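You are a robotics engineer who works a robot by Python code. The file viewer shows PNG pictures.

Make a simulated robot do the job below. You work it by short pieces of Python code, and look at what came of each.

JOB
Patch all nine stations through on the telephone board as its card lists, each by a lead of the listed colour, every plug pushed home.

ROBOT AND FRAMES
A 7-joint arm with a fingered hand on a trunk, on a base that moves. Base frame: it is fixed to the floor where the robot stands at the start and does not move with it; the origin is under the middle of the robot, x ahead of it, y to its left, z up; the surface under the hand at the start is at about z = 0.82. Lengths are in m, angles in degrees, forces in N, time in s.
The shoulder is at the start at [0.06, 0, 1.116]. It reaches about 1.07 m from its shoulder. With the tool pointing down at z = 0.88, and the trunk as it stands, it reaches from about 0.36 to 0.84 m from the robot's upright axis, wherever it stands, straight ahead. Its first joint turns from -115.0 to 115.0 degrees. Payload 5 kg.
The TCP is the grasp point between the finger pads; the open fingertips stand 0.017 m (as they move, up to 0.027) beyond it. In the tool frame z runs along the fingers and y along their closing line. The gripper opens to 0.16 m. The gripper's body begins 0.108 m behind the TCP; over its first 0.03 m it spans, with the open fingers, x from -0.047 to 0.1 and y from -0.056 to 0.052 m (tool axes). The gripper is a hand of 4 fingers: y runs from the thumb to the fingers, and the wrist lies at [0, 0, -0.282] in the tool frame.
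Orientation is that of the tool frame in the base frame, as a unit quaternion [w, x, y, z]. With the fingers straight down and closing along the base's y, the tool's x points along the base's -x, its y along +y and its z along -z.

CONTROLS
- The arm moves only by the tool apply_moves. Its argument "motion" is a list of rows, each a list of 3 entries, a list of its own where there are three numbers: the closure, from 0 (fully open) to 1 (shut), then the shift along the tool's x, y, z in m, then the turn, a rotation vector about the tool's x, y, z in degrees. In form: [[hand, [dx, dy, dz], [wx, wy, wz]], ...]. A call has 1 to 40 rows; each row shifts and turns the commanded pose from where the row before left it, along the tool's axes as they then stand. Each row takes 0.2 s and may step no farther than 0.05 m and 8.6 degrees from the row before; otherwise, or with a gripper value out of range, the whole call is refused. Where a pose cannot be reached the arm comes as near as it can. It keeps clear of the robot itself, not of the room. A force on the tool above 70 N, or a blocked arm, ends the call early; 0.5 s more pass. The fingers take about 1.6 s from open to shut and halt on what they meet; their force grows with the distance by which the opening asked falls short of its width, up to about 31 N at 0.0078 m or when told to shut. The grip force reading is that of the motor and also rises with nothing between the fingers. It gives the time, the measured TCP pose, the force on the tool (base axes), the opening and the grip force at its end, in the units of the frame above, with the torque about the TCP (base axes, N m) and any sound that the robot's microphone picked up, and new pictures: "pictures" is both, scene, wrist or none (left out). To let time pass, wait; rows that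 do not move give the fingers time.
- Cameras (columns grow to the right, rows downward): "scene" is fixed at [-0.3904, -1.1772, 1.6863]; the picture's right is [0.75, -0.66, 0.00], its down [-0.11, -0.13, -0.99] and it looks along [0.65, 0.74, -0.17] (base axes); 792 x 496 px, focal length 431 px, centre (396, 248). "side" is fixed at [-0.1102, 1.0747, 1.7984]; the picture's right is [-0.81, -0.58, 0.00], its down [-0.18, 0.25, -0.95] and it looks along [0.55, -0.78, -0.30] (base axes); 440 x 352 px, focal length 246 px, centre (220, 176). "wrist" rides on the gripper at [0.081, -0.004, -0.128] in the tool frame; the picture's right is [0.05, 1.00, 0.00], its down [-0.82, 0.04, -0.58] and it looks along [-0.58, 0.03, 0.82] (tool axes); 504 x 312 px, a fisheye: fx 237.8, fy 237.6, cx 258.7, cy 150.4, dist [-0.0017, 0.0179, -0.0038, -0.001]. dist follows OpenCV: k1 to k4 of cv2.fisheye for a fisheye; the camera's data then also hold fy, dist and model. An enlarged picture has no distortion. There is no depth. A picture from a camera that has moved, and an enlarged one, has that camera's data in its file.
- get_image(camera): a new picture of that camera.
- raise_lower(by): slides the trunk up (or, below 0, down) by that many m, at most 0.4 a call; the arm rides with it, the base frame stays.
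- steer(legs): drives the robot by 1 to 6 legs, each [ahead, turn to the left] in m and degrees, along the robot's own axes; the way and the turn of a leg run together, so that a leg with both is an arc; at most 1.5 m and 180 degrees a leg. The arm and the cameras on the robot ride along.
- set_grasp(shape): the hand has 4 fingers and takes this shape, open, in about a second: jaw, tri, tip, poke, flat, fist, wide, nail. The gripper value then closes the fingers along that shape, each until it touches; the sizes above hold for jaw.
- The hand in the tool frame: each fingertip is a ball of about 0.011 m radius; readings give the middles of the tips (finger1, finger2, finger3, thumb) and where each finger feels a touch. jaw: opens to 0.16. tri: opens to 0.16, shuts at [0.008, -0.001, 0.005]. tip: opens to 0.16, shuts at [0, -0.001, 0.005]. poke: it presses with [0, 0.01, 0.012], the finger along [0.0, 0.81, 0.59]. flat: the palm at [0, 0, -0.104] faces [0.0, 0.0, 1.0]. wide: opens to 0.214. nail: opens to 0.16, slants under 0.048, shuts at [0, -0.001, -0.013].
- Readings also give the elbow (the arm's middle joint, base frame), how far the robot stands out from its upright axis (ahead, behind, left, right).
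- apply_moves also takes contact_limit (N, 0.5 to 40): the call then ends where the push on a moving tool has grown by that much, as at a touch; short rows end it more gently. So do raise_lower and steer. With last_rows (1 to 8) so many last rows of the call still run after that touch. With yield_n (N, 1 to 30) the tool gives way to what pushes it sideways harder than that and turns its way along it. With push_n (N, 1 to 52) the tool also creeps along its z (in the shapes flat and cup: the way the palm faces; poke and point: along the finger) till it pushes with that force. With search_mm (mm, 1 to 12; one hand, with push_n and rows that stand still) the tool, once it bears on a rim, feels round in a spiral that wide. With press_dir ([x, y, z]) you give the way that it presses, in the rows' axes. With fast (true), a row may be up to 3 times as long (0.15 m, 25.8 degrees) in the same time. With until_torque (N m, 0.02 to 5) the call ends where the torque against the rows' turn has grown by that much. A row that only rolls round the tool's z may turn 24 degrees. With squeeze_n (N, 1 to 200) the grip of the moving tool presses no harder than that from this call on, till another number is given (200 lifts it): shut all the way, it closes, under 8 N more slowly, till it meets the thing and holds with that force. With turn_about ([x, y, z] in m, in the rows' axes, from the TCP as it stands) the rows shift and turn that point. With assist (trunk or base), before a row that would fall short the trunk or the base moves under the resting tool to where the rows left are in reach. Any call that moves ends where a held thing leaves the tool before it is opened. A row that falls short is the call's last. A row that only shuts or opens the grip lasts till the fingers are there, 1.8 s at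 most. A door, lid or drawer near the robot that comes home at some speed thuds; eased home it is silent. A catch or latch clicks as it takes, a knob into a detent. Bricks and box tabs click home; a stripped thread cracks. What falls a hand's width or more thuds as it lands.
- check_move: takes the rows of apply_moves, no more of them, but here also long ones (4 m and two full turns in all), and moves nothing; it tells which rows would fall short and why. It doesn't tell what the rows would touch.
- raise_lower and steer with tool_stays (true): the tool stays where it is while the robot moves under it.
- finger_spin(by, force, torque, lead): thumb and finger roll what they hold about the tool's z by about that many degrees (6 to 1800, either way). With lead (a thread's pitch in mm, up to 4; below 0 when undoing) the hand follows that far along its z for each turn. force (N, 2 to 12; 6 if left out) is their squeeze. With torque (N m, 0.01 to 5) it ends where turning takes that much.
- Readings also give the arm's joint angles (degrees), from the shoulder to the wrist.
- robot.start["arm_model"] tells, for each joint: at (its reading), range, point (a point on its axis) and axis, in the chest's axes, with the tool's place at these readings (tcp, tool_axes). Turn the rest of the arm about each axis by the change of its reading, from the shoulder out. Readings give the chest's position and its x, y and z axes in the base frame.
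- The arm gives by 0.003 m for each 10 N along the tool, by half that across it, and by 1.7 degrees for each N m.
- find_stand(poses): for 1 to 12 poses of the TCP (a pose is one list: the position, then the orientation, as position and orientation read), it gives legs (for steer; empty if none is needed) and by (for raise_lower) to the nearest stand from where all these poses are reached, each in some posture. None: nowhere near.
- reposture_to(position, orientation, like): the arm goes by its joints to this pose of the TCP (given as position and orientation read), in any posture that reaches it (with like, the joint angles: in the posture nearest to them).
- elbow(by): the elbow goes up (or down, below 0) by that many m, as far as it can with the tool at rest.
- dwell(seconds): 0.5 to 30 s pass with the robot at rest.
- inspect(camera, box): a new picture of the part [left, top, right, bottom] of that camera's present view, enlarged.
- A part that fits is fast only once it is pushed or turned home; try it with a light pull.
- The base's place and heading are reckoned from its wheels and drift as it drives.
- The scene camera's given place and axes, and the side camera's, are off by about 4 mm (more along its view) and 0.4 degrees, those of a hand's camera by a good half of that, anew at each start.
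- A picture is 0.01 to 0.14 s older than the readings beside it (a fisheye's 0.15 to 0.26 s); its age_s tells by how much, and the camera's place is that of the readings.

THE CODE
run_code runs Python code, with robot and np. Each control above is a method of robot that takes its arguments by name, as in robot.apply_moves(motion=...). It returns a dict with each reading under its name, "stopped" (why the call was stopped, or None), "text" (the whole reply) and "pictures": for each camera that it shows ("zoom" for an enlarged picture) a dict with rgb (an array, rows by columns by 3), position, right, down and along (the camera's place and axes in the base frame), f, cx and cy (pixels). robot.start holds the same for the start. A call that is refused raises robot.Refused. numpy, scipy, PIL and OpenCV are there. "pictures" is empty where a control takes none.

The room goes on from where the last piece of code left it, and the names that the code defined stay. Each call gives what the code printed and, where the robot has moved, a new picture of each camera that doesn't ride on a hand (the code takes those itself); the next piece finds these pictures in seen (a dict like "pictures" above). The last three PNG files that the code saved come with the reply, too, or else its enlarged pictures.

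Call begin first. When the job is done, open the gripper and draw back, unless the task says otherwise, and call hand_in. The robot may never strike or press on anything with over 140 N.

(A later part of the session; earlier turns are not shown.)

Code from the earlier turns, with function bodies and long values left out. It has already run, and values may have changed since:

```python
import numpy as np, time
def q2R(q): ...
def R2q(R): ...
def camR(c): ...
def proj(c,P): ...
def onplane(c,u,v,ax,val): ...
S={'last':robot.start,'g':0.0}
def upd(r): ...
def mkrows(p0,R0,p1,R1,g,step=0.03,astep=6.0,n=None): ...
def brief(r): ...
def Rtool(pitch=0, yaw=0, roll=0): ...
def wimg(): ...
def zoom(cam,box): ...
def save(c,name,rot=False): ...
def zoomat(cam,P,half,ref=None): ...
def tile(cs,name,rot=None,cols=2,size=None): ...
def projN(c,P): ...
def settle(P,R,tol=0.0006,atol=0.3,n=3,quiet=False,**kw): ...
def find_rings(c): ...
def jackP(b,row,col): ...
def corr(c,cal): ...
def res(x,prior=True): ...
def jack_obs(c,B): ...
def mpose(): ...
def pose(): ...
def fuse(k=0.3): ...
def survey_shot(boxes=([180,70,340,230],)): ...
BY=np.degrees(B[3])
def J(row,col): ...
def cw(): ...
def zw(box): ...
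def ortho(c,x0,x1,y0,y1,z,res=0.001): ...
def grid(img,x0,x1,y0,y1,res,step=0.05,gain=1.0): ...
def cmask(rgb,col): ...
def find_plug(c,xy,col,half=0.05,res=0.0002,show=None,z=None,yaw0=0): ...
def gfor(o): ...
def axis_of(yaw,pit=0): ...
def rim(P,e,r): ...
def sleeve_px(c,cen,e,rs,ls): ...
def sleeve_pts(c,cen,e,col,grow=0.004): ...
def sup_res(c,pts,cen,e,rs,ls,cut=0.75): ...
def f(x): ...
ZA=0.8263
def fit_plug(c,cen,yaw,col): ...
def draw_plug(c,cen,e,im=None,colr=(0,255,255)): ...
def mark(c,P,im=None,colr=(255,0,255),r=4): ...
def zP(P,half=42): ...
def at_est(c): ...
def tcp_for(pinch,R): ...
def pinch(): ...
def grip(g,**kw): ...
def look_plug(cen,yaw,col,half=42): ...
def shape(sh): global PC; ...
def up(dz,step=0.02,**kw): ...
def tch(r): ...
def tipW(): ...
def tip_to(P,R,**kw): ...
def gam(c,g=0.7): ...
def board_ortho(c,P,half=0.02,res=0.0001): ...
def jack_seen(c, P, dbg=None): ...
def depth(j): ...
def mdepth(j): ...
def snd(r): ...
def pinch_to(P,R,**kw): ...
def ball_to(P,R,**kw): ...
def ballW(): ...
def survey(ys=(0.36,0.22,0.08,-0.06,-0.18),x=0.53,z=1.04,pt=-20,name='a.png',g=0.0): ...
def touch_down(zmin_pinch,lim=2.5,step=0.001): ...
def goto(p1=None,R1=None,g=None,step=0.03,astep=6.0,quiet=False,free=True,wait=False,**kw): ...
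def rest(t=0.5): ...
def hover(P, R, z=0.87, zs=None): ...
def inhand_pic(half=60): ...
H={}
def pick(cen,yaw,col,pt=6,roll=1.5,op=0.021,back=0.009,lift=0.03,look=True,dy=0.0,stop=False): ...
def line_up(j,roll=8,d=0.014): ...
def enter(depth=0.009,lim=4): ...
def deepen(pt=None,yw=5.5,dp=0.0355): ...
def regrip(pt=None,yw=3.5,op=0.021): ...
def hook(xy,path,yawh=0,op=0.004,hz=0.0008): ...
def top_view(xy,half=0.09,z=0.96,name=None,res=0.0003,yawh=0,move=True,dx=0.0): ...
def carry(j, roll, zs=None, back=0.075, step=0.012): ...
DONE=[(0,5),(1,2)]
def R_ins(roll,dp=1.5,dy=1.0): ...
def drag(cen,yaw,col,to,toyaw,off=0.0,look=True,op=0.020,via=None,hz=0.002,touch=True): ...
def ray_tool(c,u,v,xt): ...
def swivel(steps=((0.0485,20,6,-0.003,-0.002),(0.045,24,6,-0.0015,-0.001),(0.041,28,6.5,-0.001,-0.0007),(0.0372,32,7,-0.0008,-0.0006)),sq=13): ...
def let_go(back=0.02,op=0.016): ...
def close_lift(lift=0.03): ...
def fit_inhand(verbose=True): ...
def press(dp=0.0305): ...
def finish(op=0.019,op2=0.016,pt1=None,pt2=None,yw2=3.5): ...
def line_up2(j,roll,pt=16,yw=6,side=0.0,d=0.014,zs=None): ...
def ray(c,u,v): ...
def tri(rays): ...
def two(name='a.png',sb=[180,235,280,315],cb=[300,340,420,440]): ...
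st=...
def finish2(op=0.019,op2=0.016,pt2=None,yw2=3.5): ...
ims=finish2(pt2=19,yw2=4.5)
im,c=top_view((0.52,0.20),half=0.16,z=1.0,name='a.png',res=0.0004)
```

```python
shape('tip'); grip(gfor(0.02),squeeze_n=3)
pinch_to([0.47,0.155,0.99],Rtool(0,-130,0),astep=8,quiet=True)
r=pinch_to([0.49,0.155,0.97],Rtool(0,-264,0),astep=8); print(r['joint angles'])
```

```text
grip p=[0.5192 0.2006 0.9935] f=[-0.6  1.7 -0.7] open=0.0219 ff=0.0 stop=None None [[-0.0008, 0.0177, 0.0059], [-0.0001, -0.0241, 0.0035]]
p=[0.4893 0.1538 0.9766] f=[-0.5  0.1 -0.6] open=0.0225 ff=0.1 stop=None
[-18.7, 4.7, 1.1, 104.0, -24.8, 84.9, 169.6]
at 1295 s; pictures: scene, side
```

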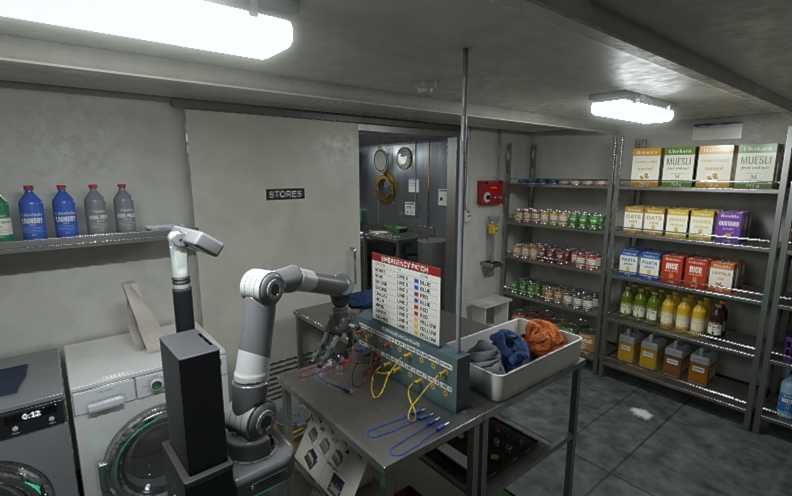

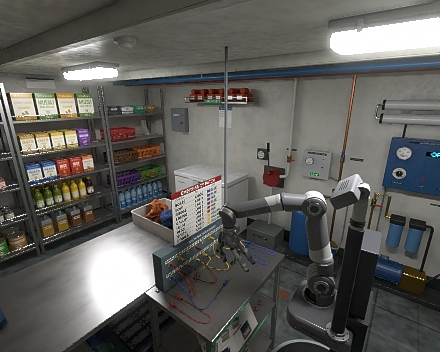

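```python
r=hover([0.5075,0.153],Rtool(0,-259,0),0.865); print(r['joint angles'])
cen,yaw,im,c=look_plug(np.array([0.5075,0.153,ZA]),96,'b')
ims=drag(cen,-259,'b',(0.44,0.17),-228,look=False)
tile([im]+ims,'a.png',cols=2,size=450)
```

```text
[-18.1, 12.2, 1.0, 110.7, -18.8, 67.2, 169.8]
plug [0.51   0.1511 0.8263] 96.2 2.66
grip p=[0.5059 0.1532 0.8729] f=[ 0.2 -0.1  0.6] open=0.0225 ff=0.2 stop=None None [[0.0, 0.0208, 0.0054], [-0.0006, -0.023, 0.0043]]
down [0.5105 0.1504 0.8379] [None, None, None, [-0.0024, -0.0252, 0.0197]]
grip p=[0.5091 0.1519 0.8419] f=[-0.1  0.   2. ] open=0.0059 ff=3.0 stop=None [None, [0.0005, 0.0044, 0.0106], None, [-0.0001, -0.0063, 0.0105]] [[-0.0001, 0.0119, 0.0047], [0.0006, -0.0137, 0.0043]]
dragged p=[0.4399 0.17   0.8428] f=[ 0.2 -0.9  3.2] open=0.0031 ff=2.6 stop=None
grip p=[0.4408 0.1706 0.8414] f=[-0.6  0.5  0.7] open=0.0225 ff=0.0 stop=None None [[0.0002, 0.0215, 0.0055], [0.0004, -0.0225, 0.0032]]
at 1311 s; pictures: scene, side, a.png
```

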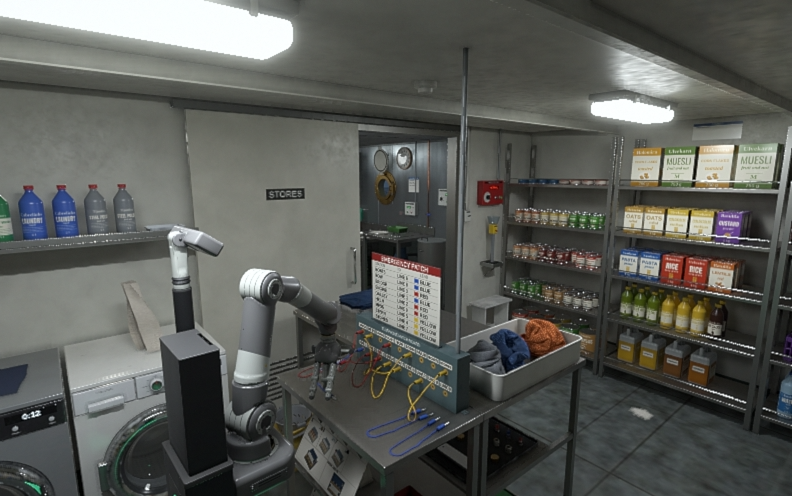

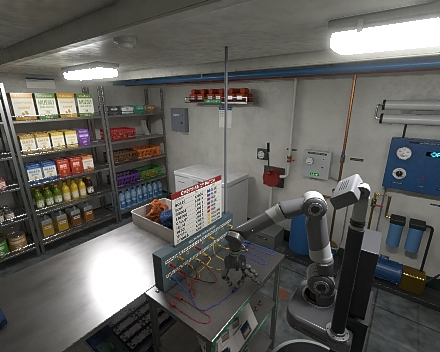

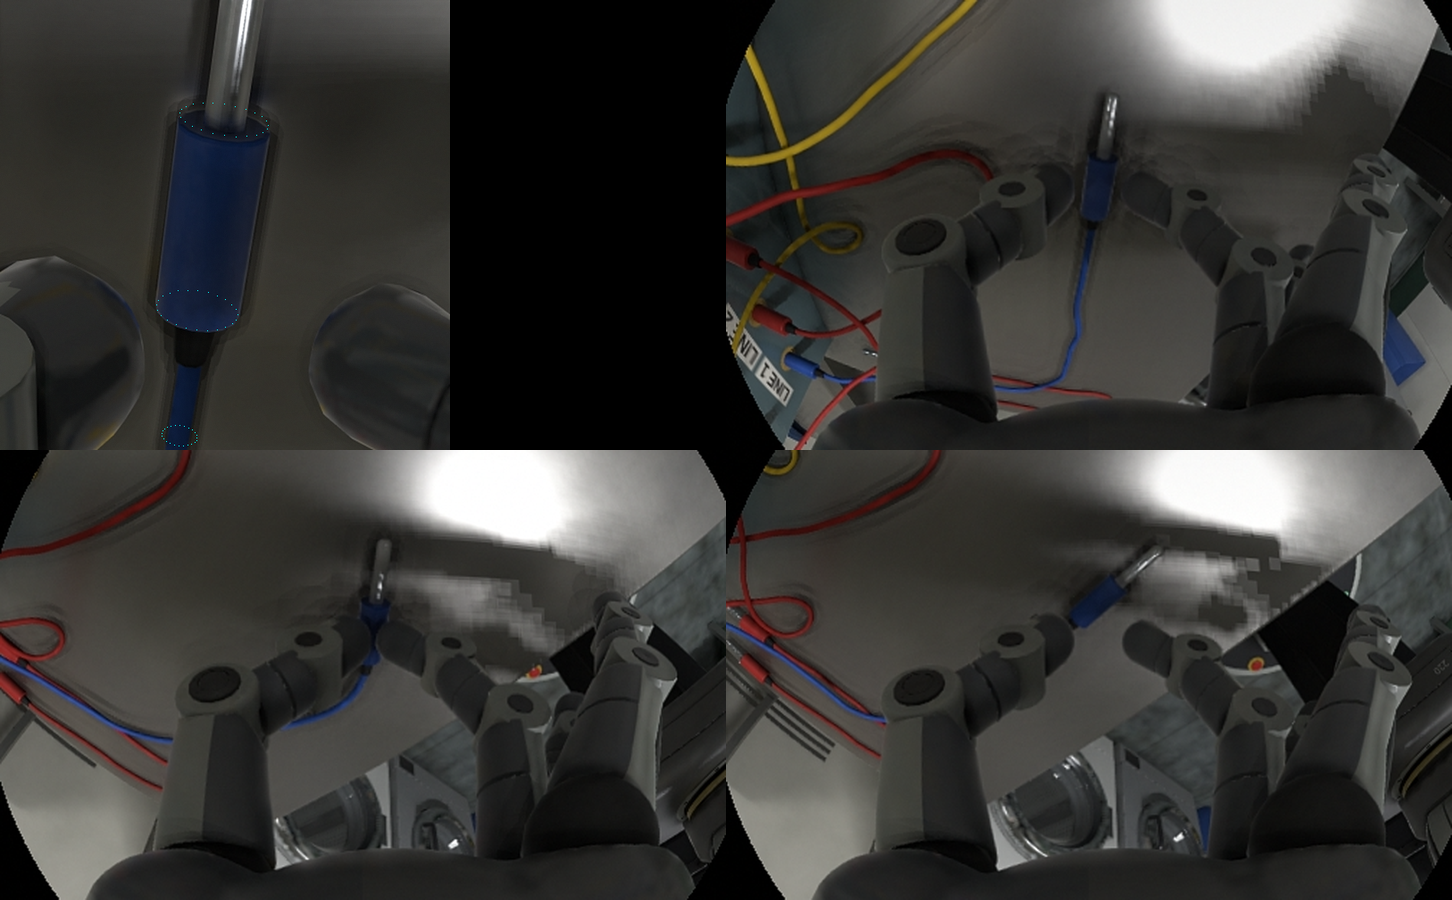

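```python
up(0.10)
pinch_to([0.46,0.16,0.98],Rtool(0,-120,0),astep=8,quiet=True)
pinch_to([0.48,0.18,1.0],Rtool(0,0,0),astep=8,quiet=True,g=gfor(0.09))
im,c=top_view((0.48,0.20),half=0.14,z=1.0,name='a.png',res=0.0004)
```

```text
at 1321 s; pictures: scene, side, a.png
```

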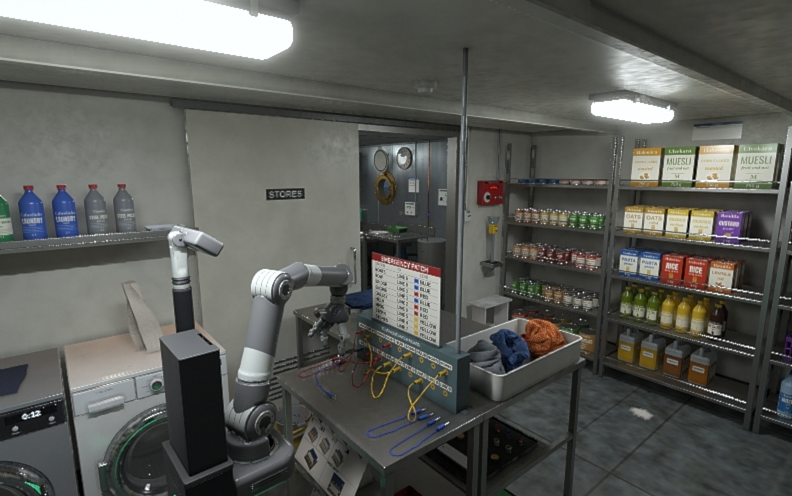

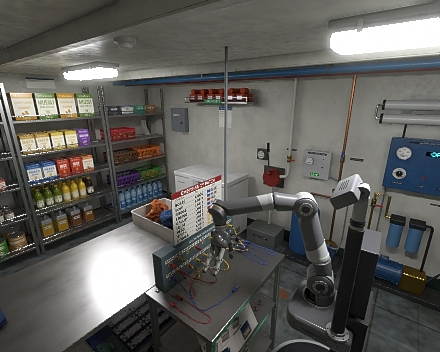

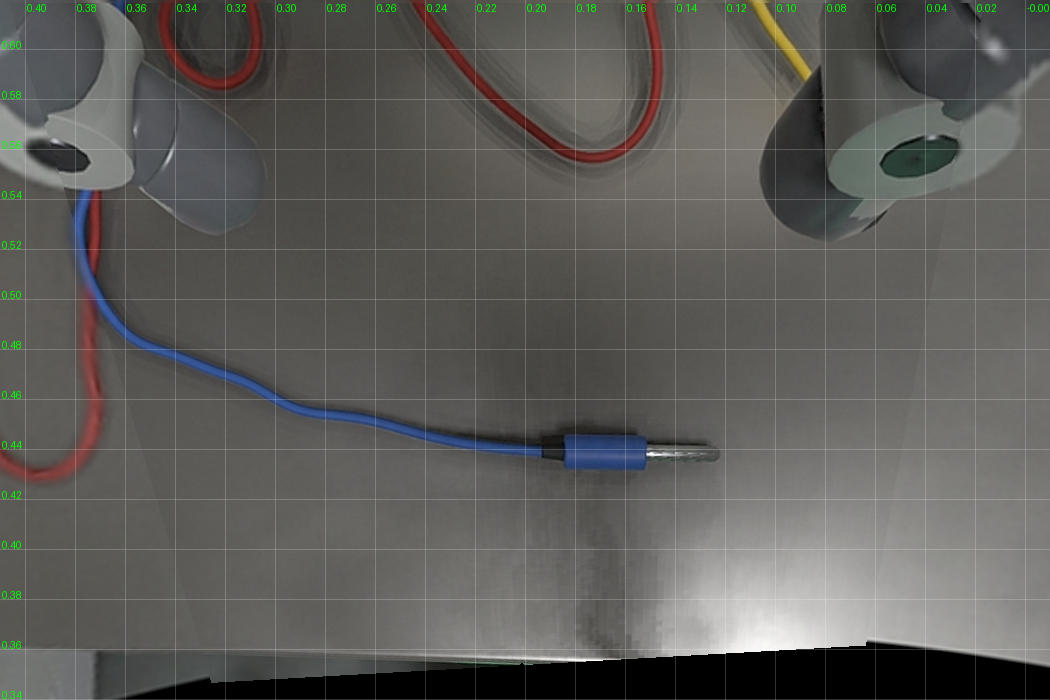

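```python
ims=pick(np.array([0.439,0.168]),-91,'b',pt=8,roll=2,op=0.021)
tile(ims,'a.png',cols=2,size=450)
```

```text
grip p=[0.4793 0.2002 1.0047] f=[ 0.9 -1.6 -0.2] open=0.0227 ff=0.1 stop=None None [[0.0009, 0.0195, -0.0116], [-0.0004, -0.0246, -0.0142]]
plug [0.4397 0.1701 0.8263] -90.8 1.15
low look [ 1.2529 -0.7983  0.    ] -0.2 0.5
down [0.4425 0.1778 0.8198] [0.4, 0.1, 2.8] [None, None, None, [0.0069, -0.0158, -0.002]]
grip p=[0.4428 0.1779 0.8201] f=[1.5 0.2 3.1] open=0.0078 ff=4.6 stop=None [[0.0321, 0.1166, -0.0001], [0.0004, 0.0052, -0.0086], None, [0.0013, -0.008, -0.0106]] [[-0.0005, 0.0136, -0.0123], [-0.0004, -0.0183, -0.0147]]
lifted p=[0.4411 0.178  0.8492] f=[ 0.3 -0.2  1. ] open=0.0075 ff=5.0 stop=None [None, [0.0009, 0.005, -0.0097], None, [0.0004, -0.0079, -0.0101]]
grip p=[0.441  0.178  0.8491] f=[-0.9 -0.6  0. ] open=0.0065 ff=17.8 stop=None [None, [-0.0002, 0.0043, -0.01], None, [0.0004, -0.0079, -0.0111]] [[0.0003, 0.0117, -0.0119], [0.0006, -0.0166, -0.0149]]
in hand: fwd 18.4 y -1.6 yaw -1.0 pitch 17.7 rms 3.9
at 1340 s; pictures: scene, side, a.png
```

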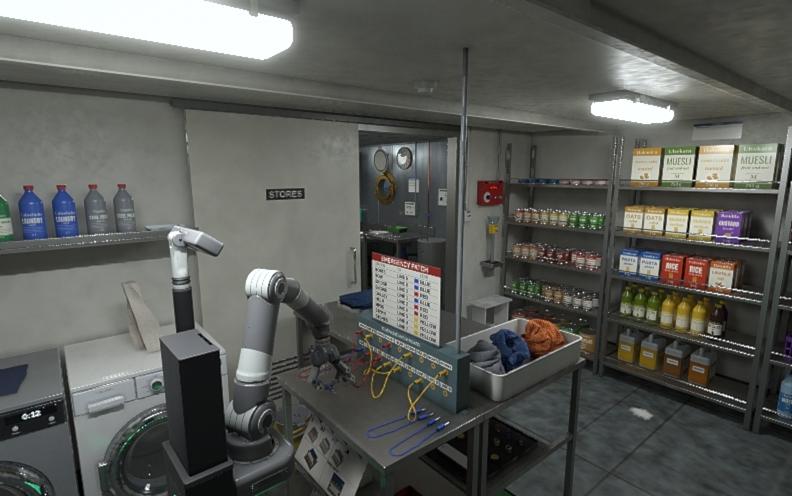

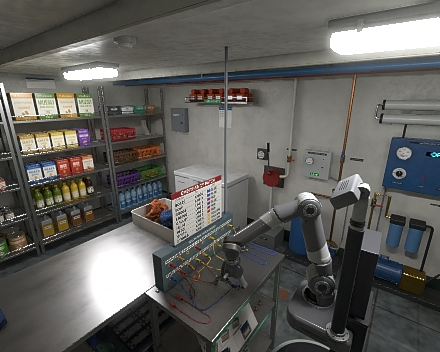

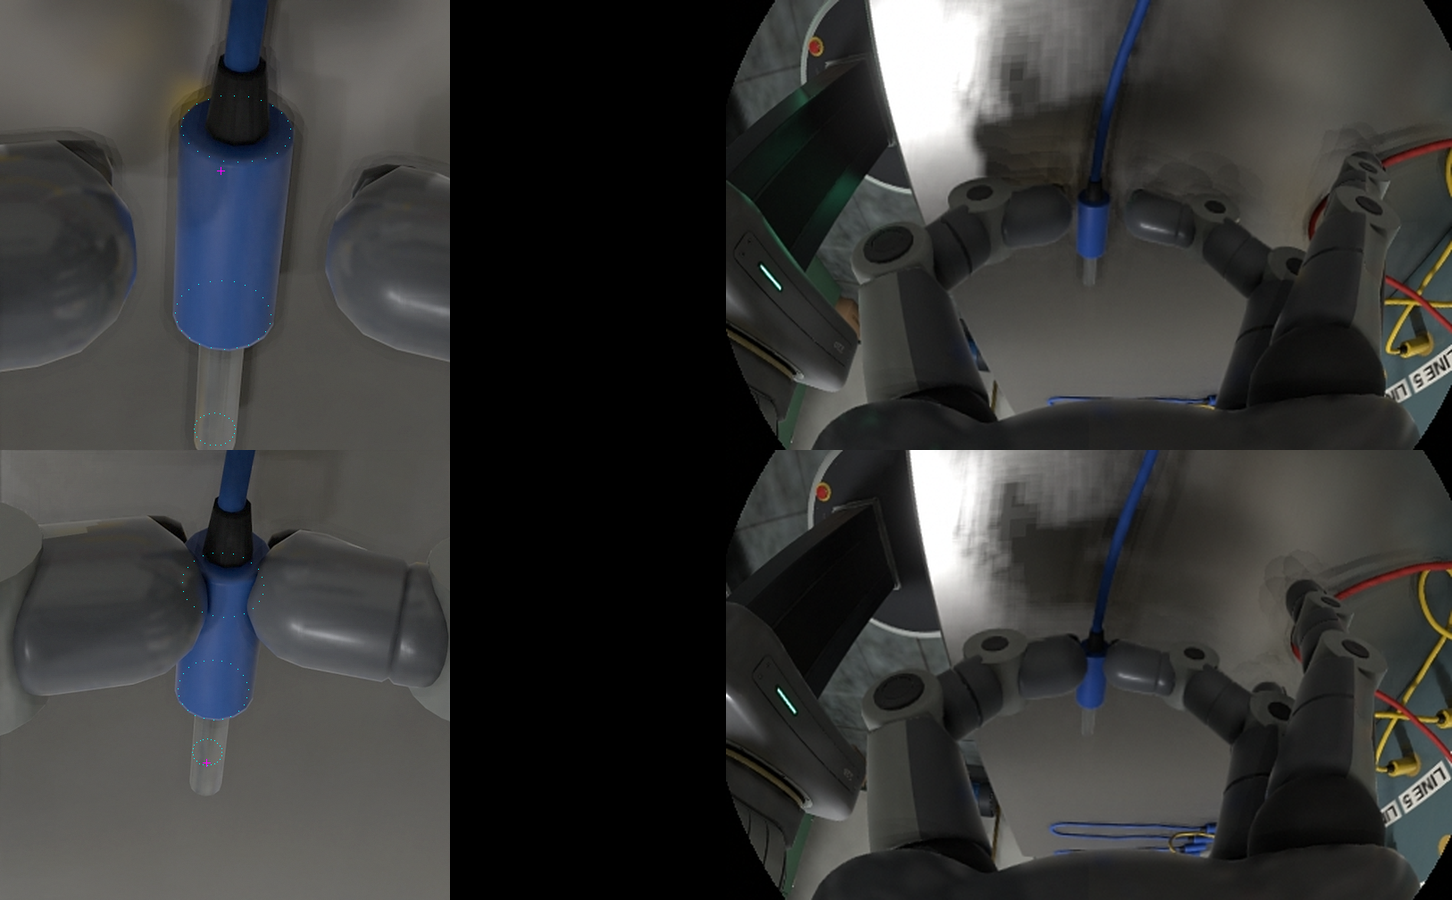

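```python
r=pinch_to([0.45,0.19,0.92],pose()[1],step=0.012,contact_limit=6,quiet=True)
r=pinch_to([0.55,0.215,0.975],Rtool(9,BY,7),step=0.012,astep=4,contact_limit=6); rest()
im=fit_inhand()
tile([im,cw()],'a.png',cols=2,size=450)
```

```text
p=[0.551  0.2171 0.9684] f=[-0.1  0.4  0.1] open=0.0061 ff=17.9 stop=None
in hand: fwd 11.4 y -1.5 yaw -1.4 pitch 7.7 rms 0.8
at 1348 s; pictures: scene, side, a.png
```

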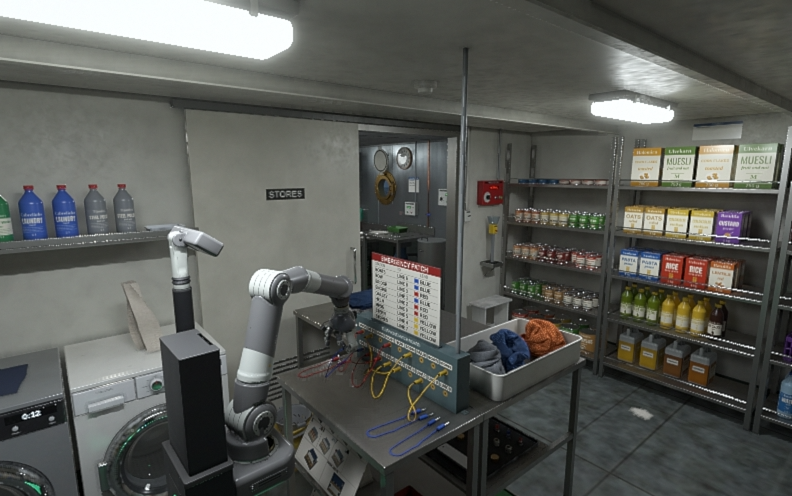

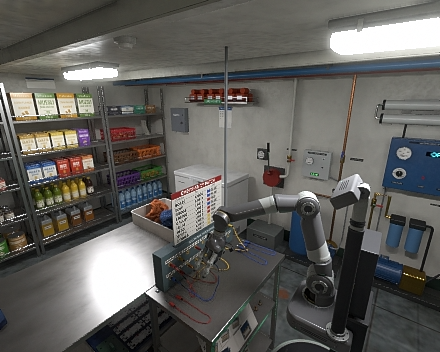

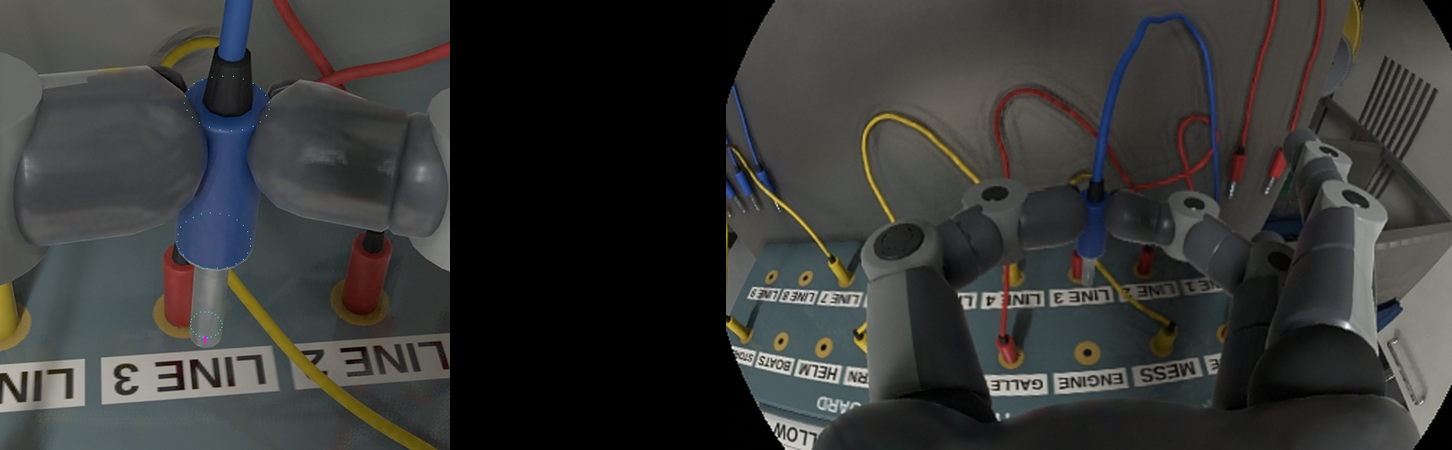

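```python
carry((1,3),5.5)
ims=line_up((1,3),5.5)
tile(ims,'a.png',cols=3,size=400)
```

```text
in hand: fwd 11.2 y -1.5 yaw -1.3 pitch 7.1 rms 0.8
jack seen [-0.0054 -0.1474  0.9293] 11.21 86 p=[0.6577 0.2129 0.9569] f=[-0.6  0.1 -0.2] open=0.0060 ff=18.2 stop=None [-10.5, 24.5, 11.3, 81.6, -24.2, 75.2, -89.5]
at 1354 s; pictures: scene, side, a.png
```

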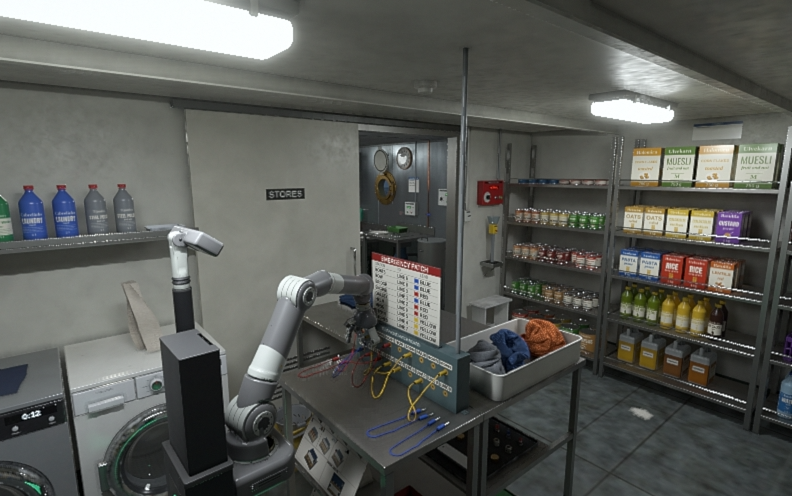

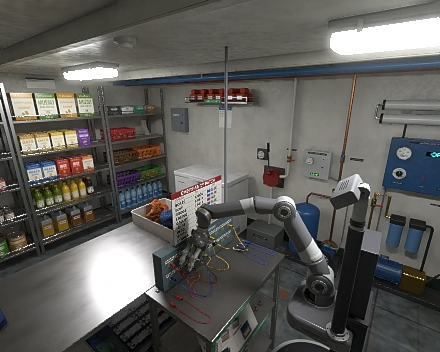

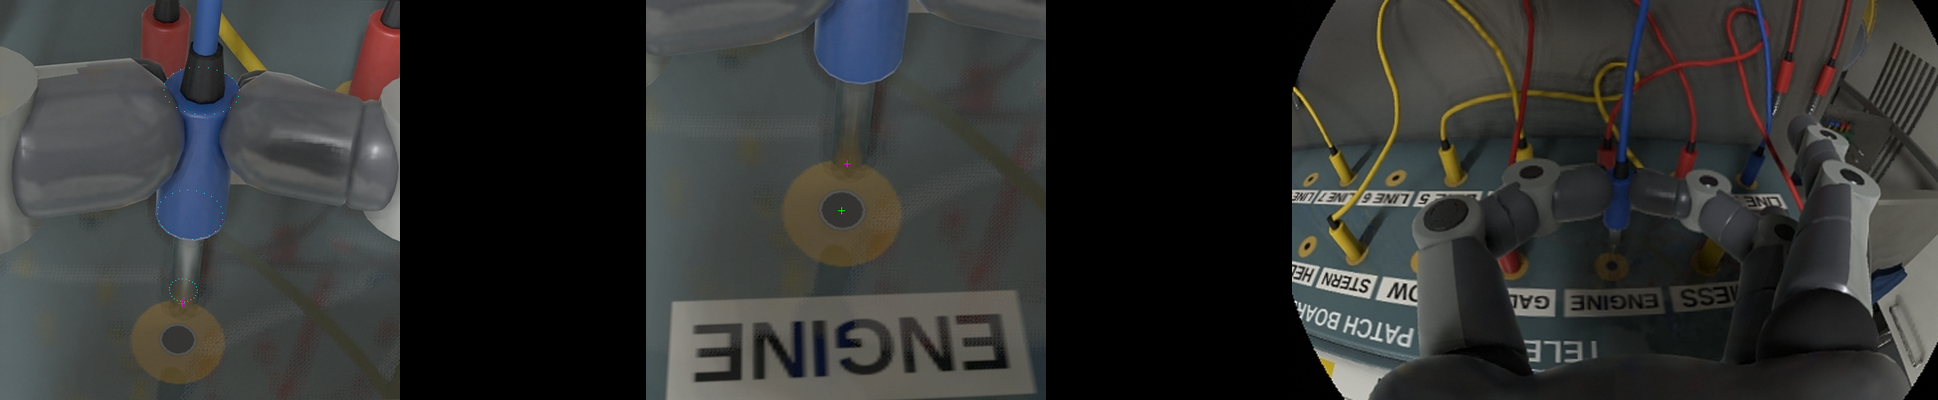

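```python
st,im=enter(0.009); print(tch(S['last']))
ims=[im]
if not st:
    st,a=deepen(dp=max(0.0348,0.027+H['fwd'])); ims+=[a,cw()]
tile(ims,'a.png',cols=3,size=400)
```

```text
enter: stop False f [-0.9, -0.6, 0.0] m [-0.01, 0.0, -0.07] depth 9.6
[None, [0.0002, 0.005, -0.0103], None, [-0.0002, -0.0077, -0.0112]]
deepen: stop False f [-3.5, -2.6, -1.0] m [0.02, 0.04, -0.12] dp 39.2 [None, [0.0008, 0.0054, -0.0106], None, [-0.002, -0.0083, -0.009]]
at 1361 s; pictures: scene, side, a.png
```

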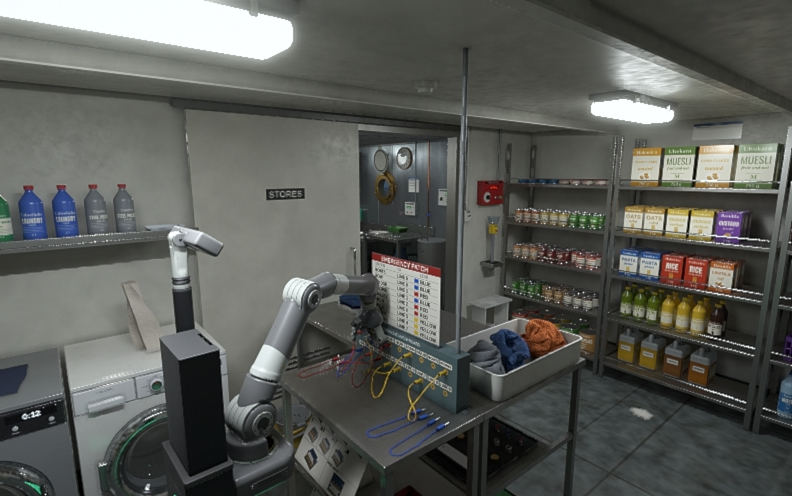

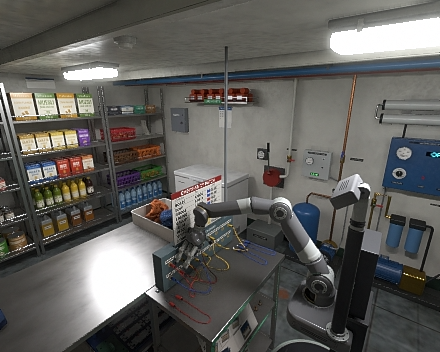

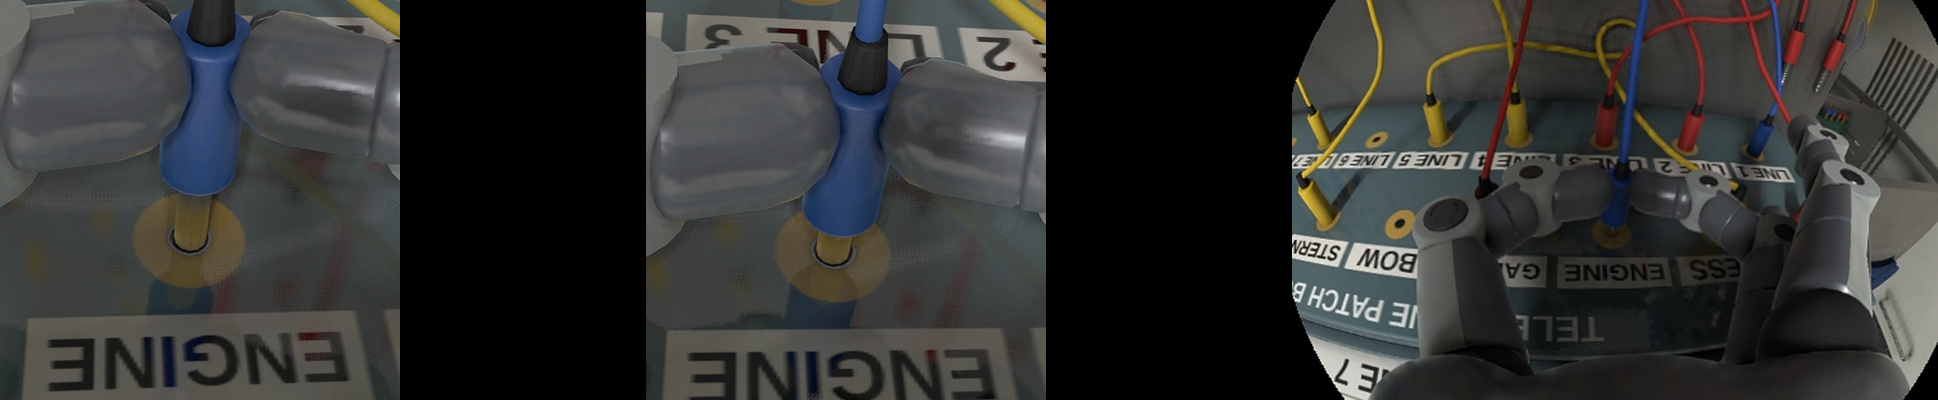

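```python
ims=finish2(op=0.016,op2=0.014)
tile(ims,'a.png',cols=3,size=400); print(DONE)
```

```text
grip p=[0.6911 0.2134 0.9597] f=[0.  0.3 0.7] open=0.0169 ff=0.1 stop=None None [[0.0, 0.0193, -0.0117], [0.0005, -0.0205, -0.0144]]
  jack again [-0.0183 -0.5014 -0.6377]
grip p=[0.6786 0.214  0.9518] f=[-2.  -2.1  0.4] open=0.0034 ff=15.6 stop=None [None, [-0.0013, 0.0019, -0.0137], None, [-0.0064, -0.0055, -0.014]] [[-0.0004, 0.0092, -0.0139], [0.0007, -0.0139, -0.0148]]
   SOUND ['heard: snap']
press: stop False f [-20.9, -2.9, 0.7] m [0.01, -0.25, -0.24] ball dp 37.4 0.0018 [None, [-0.0017, 0.0023, -0.0129], None, [-0.008, -0.0072, -0.0133]] [(1372.1, ['heard: snap'])]
grip p=[0.6921 0.2138 0.9514] f=[-0.8 -1.   0.3] open=0.0161 ff=0.2 stop=None None [[-0.0001, 0.017, -0.0115], [-0.0001, -0.0211, -0.014]]
clear p=[0.6628 0.2122 0.9816] f=[ 0.1  0.  -0.1] open=0.0161 ff=0.0 stop=None
[(0, 5), (1, 2), (0, 4), (1, 6), (0, 7), (1, 9), (0, 2), (1, 4), (0, 3), (1, 1), (0, 1), (1, 3)]
at 1379 s; pictures: scene, side, a.png
```

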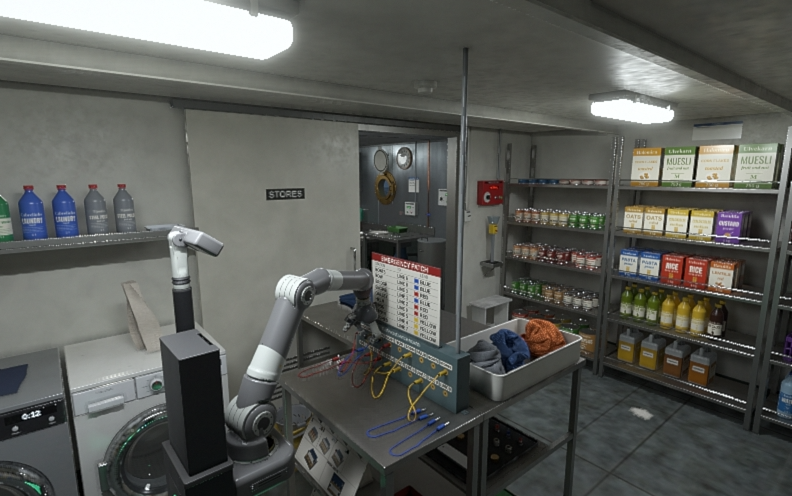

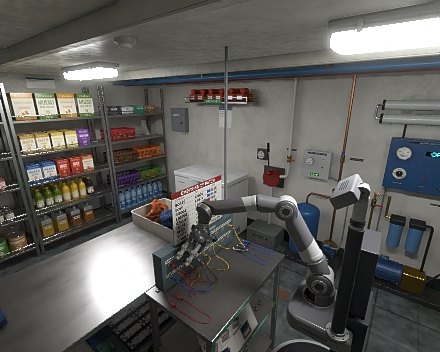

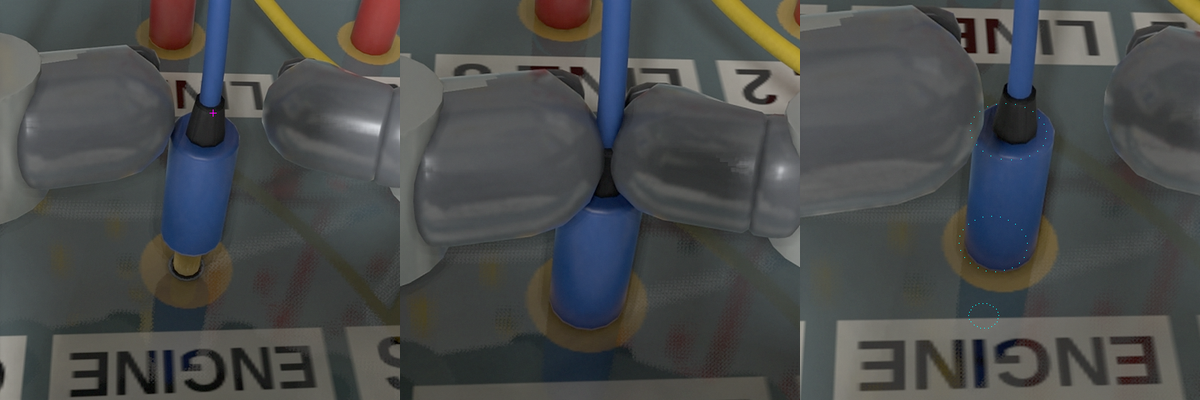

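```python
r=goto(pose()[0]+[-0.06,0.0,0.04],step=0.008,contact_limit=4)
sv=survey(name='a.png')
```

```text
p=[0.6024 0.2094 1.0235] f=[-0.3  0.   0.2] open=0.0161 ff=0.0 stop=None
at 1392 s; pictures: scene, side, a.png
```

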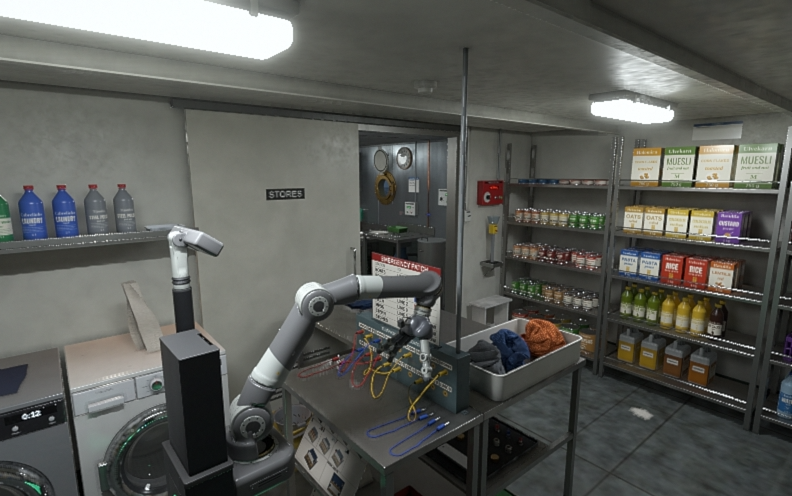

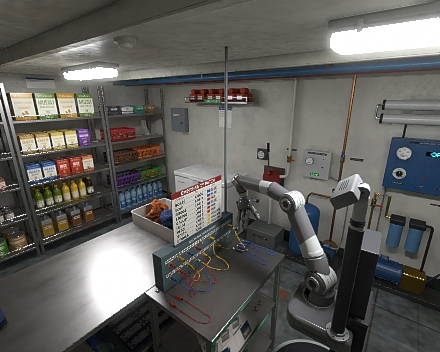

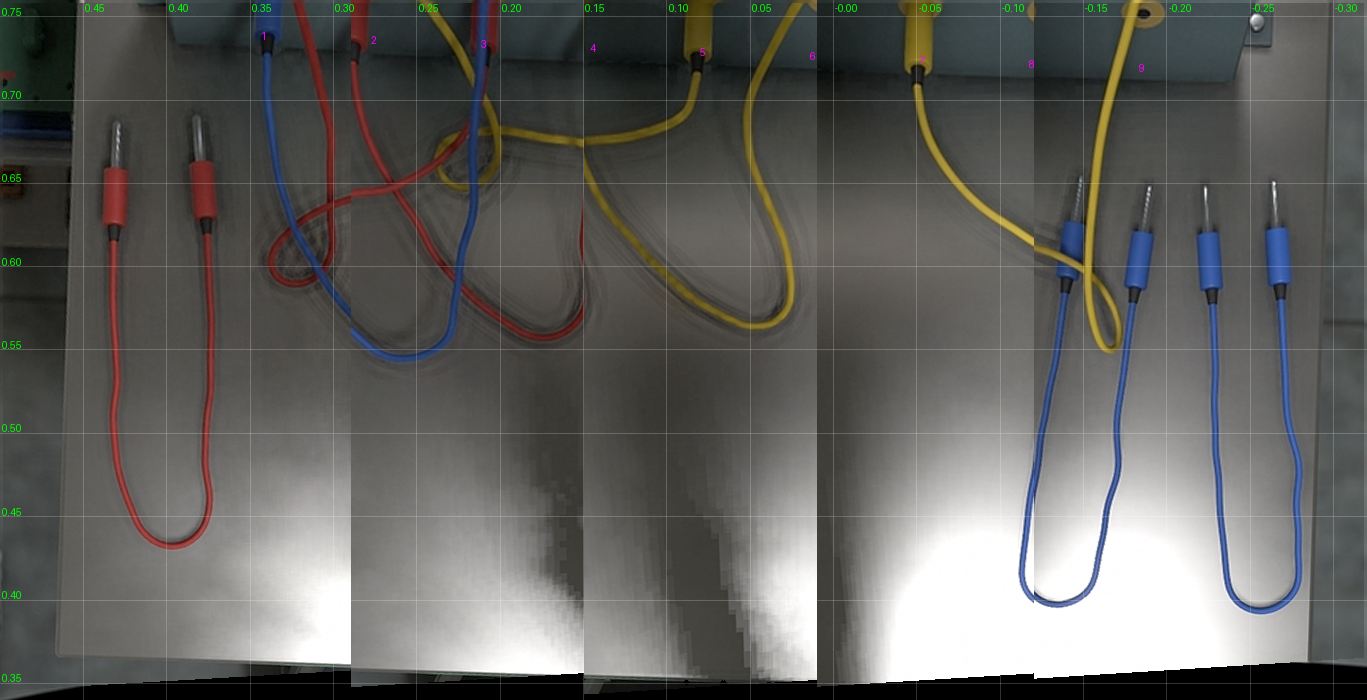

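```python
ims=hook((0.435,-0.139),[(0.39,-0.133),(0.325,-0.112)])
grip(gfor(0.09))
im,c=top_view((0.49,-0.13),half=0.14,z=1.0,name='a.png',res=0.0004)
```

```text
grip p=[ 0.5345 -0.1773  1.0381] f=[-0.1 -0.1 -0.7] open=0.0073 ff=0.0 stop=None None [[-0.0005, 0.0069, 0.0041], [0.0006, -0.0156, 0.0034]]
down [ 0.4344 -0.1374  0.8384] [None, None, None, [-0.0053, -0.0174, 0.0194]]
p=[ 0.3914 -0.1317  0.8405] f=[ 0.2 -1.   0.2] open=0.0039 ff=0.0 stop=None
p=[ 0.3266 -0.1112  0.8399] f=[-0.1  0.2  0.7] open=0.0050 ff=0.2 stop=None
grip p=[ 0.3313 -0.1109  0.8776] f=[ 0.3  0.1 -0.1] open=0.0903 ff=0.0 stop=None None [[0.0003, 0.055, 0.0068], [0.0004, -0.058, 0.0046]]
at 1417 s; pictures: scene, side, a.png
```

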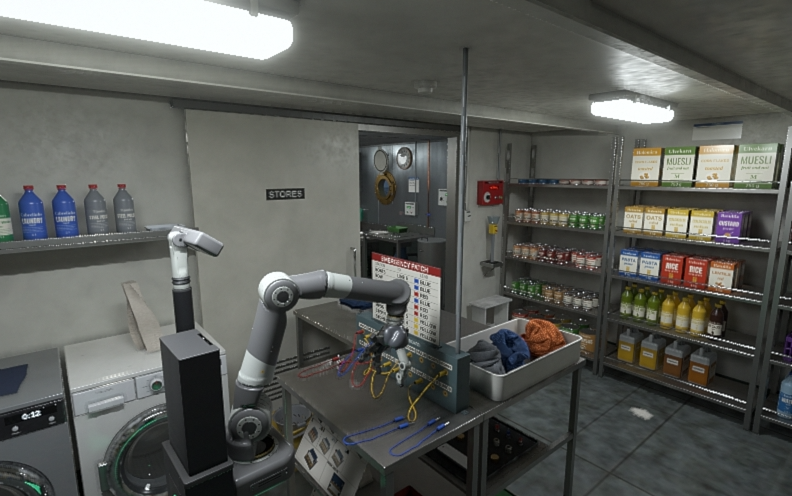

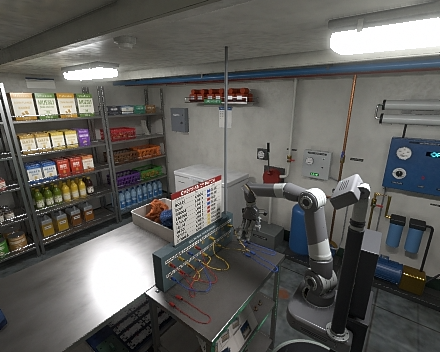

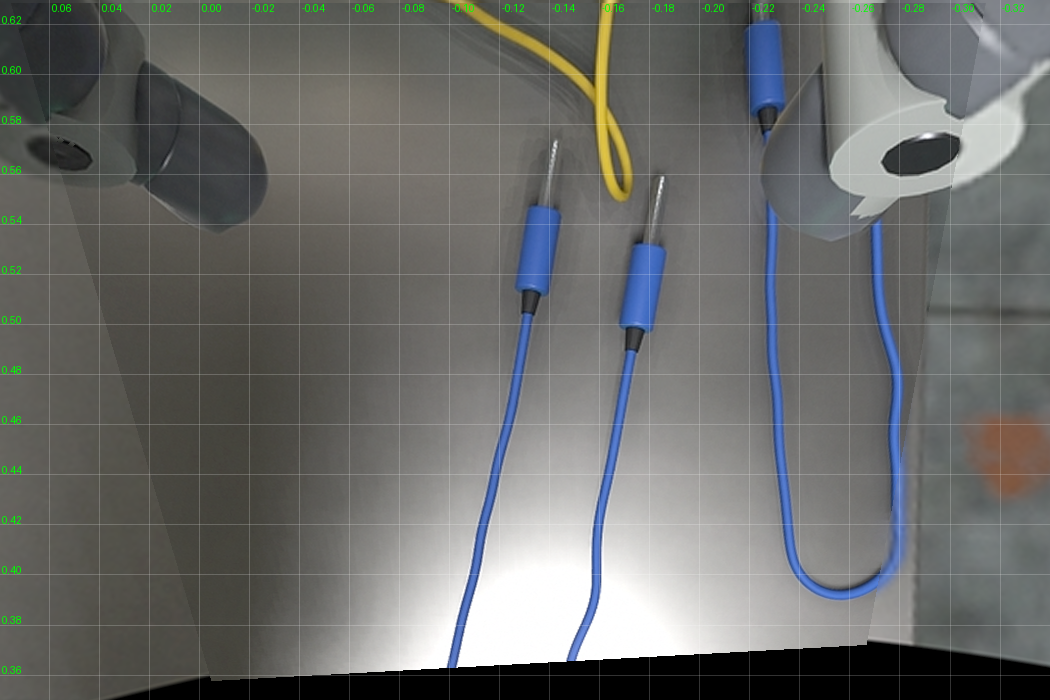

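```python
ims=drag(np.array([0.530,-0.135]),-9,'b',(0.475,0.10),22,op=0.016,via=[((0.505,-0.08),-3)],off=-0.002)
grip(gfor(0.09))
im,c=top_view((0.49,-0.04),half=0.15,z=1.02,name='a.png',res=0.0004)
tile(ims,'b.png',cols=3,size=400)
```

```text
grip p=[ 0.491  -0.1301  1.0055] f=[ 0.  -0.3  0.2] open=0.0182 ff=0.2 stop=None None [[0.0003, 0.0184, 0.006], [-0.0003, -0.0224, 0.0041]]
plug [ 0.531  -0.1348  0.8263] -9.6 0.7
down [ 0.5281 -0.1336  0.839 ] [None, None, None, [0.0005, -0.0243, 0.0184]]
grip p=[ 0.5285 -0.1328  0.8415] f=[ 0.6 -0.9  0.5] open=0.0082 ff=2.9 stop=None [None, [-0.0009, 0.0053, 0.0097], None, [0.0008, -0.0062, 0.0102]] [[-0.0006, 0.0139, 0.0061], [0.0003, -0.0159, 0.0046]]
dragged p=[0.4726 0.0999 0.8418] f=[ 1.6 -1.4  4.3] open=0.0065 ff=2.9 stop=None
grip p=[0.4732 0.0991 0.8403] f=[ 0.9 -0.5  0.8] open=0.0172 ff=0.1 stop=None None [[-0.0006, 0.0179, 0.006], [0.0, -0.0215, 0.0049]]
grip p=[0.4738 0.1004 0.8696] f=[0.  0.1 0.4] open=0.0905 ff=0.1 stop=None None [[-0.0001, 0.0563, 0.0057], [0.0002, -0.058, 0.005]]
at 1447 s; pictures: scene, side, a.png, b.png
```

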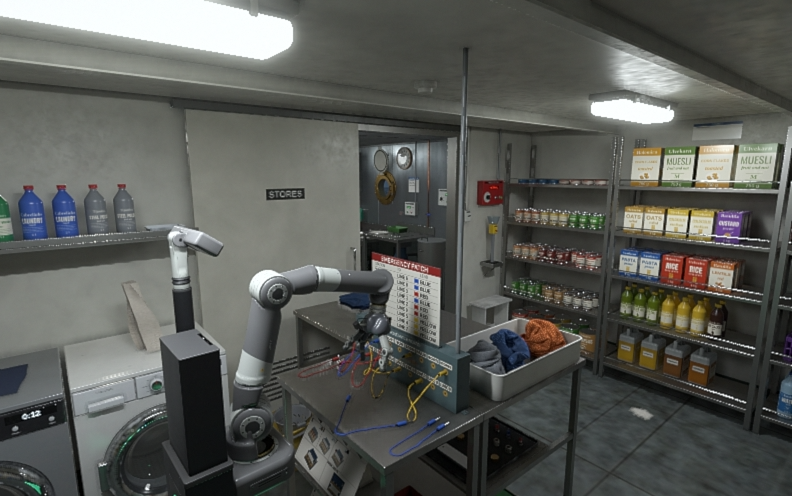

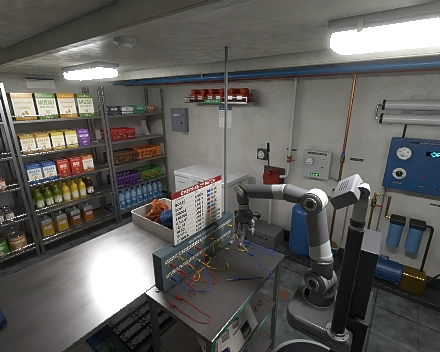

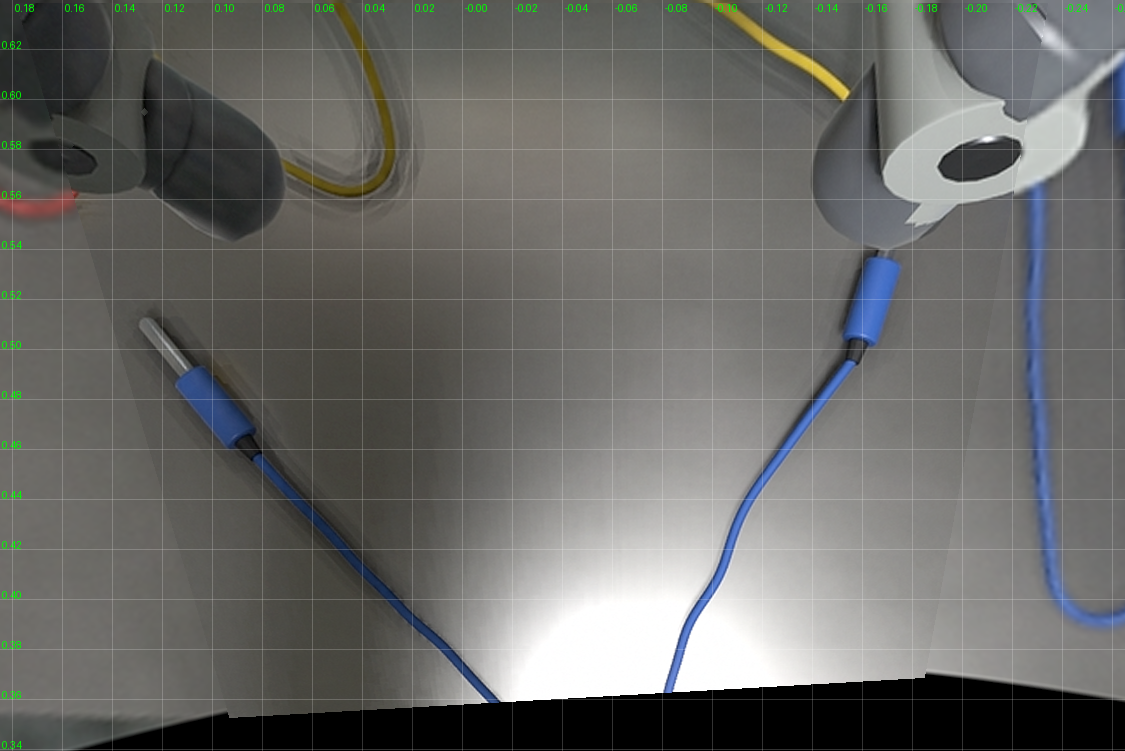

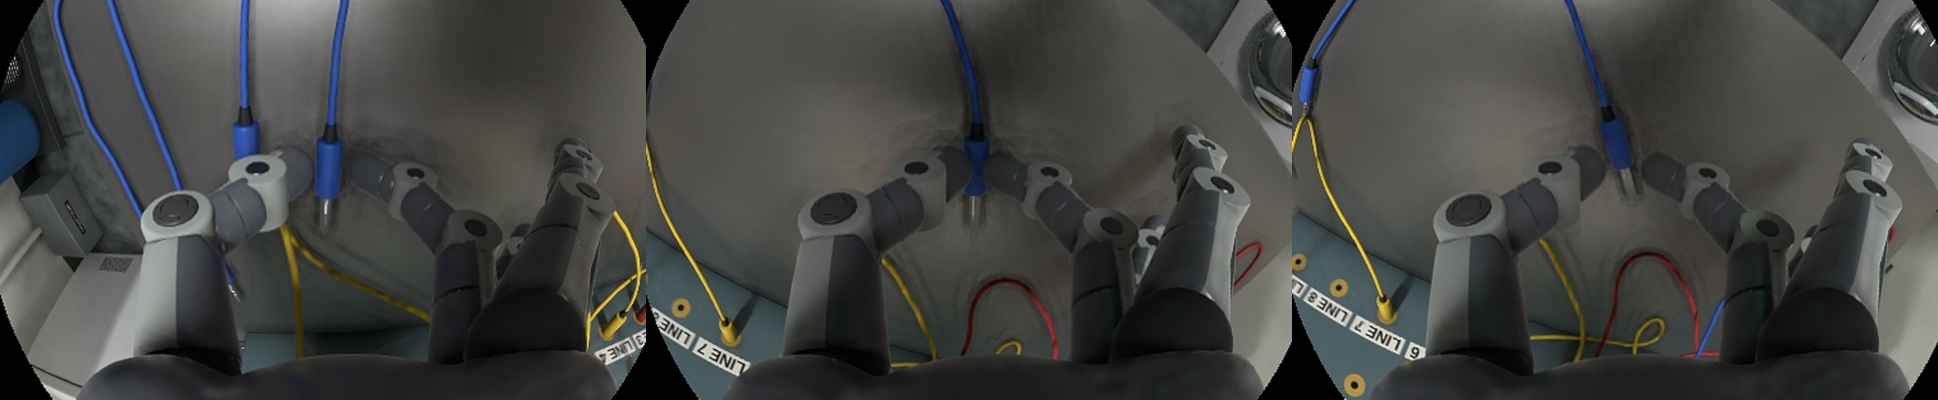

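```python
ims=pick(np.array([0.519,-0.164]),-16,'b',pt=9,roll=1.5,op=0.020,lift=0.012)
tile(ims,'a.png',cols=2,size=450)
```

```text
grip p=[ 0.491  -0.0403  1.0237] f=[ 0.   0.4 -0.4] open=0.0217 ff=0.1 stop=None None [[-0.0002, 0.0215, -0.0113], [-0.0005, -0.0243, -0.0141]]
plug [ 0.5222 -0.1629  0.8263] -17.5 0.84
low look [-0.3746 -0.0077  0.    ] -0.3 0.9
down [ 0.5137 -0.1581  0.8201] [-0.5, 0.4, 1.4] [None, None, None, [0.0085, -0.0146, -0.0019]]
grip p=[ 0.5144 -0.158   0.8198] f=[0.2 1.6 3.6] open=0.0083 ff=4.3 stop=None [[0.0319, 0.1179, -0.0001], [0.0009, 0.0044, -0.0094], None, [-0.0003, -0.0082, -0.0097]] [[0.0001, 0.014, -0.0118], [0.0, -0.0179, -0.0139]]
lifted p=[ 0.5149 -0.1595  0.832 ] f=[-0.7  0.8 -0.4] open=0.0078 ff=4.9 stop=None [None, [0.0009, 0.0051, -0.0101], None, [0.0, -0.0081, -0.0099]]
grip p=[ 0.515  -0.1593  0.8315] f=[0.1 0.4 0.1] open=0.0067 ff=17.7 stop=None [None, [0.0007, 0.0047, -0.0101], None, [0.0005, -0.0079, -0.0113]] [[0.0002, 0.0122, -0.0122], [0.0, -0.0172, -0.0145]]
in hand: fwd 8.2 y -1.0 yaw -2.8 pitch 7.9 rms 0.5
at 1463 s; pictures: scene, side, a.png
```

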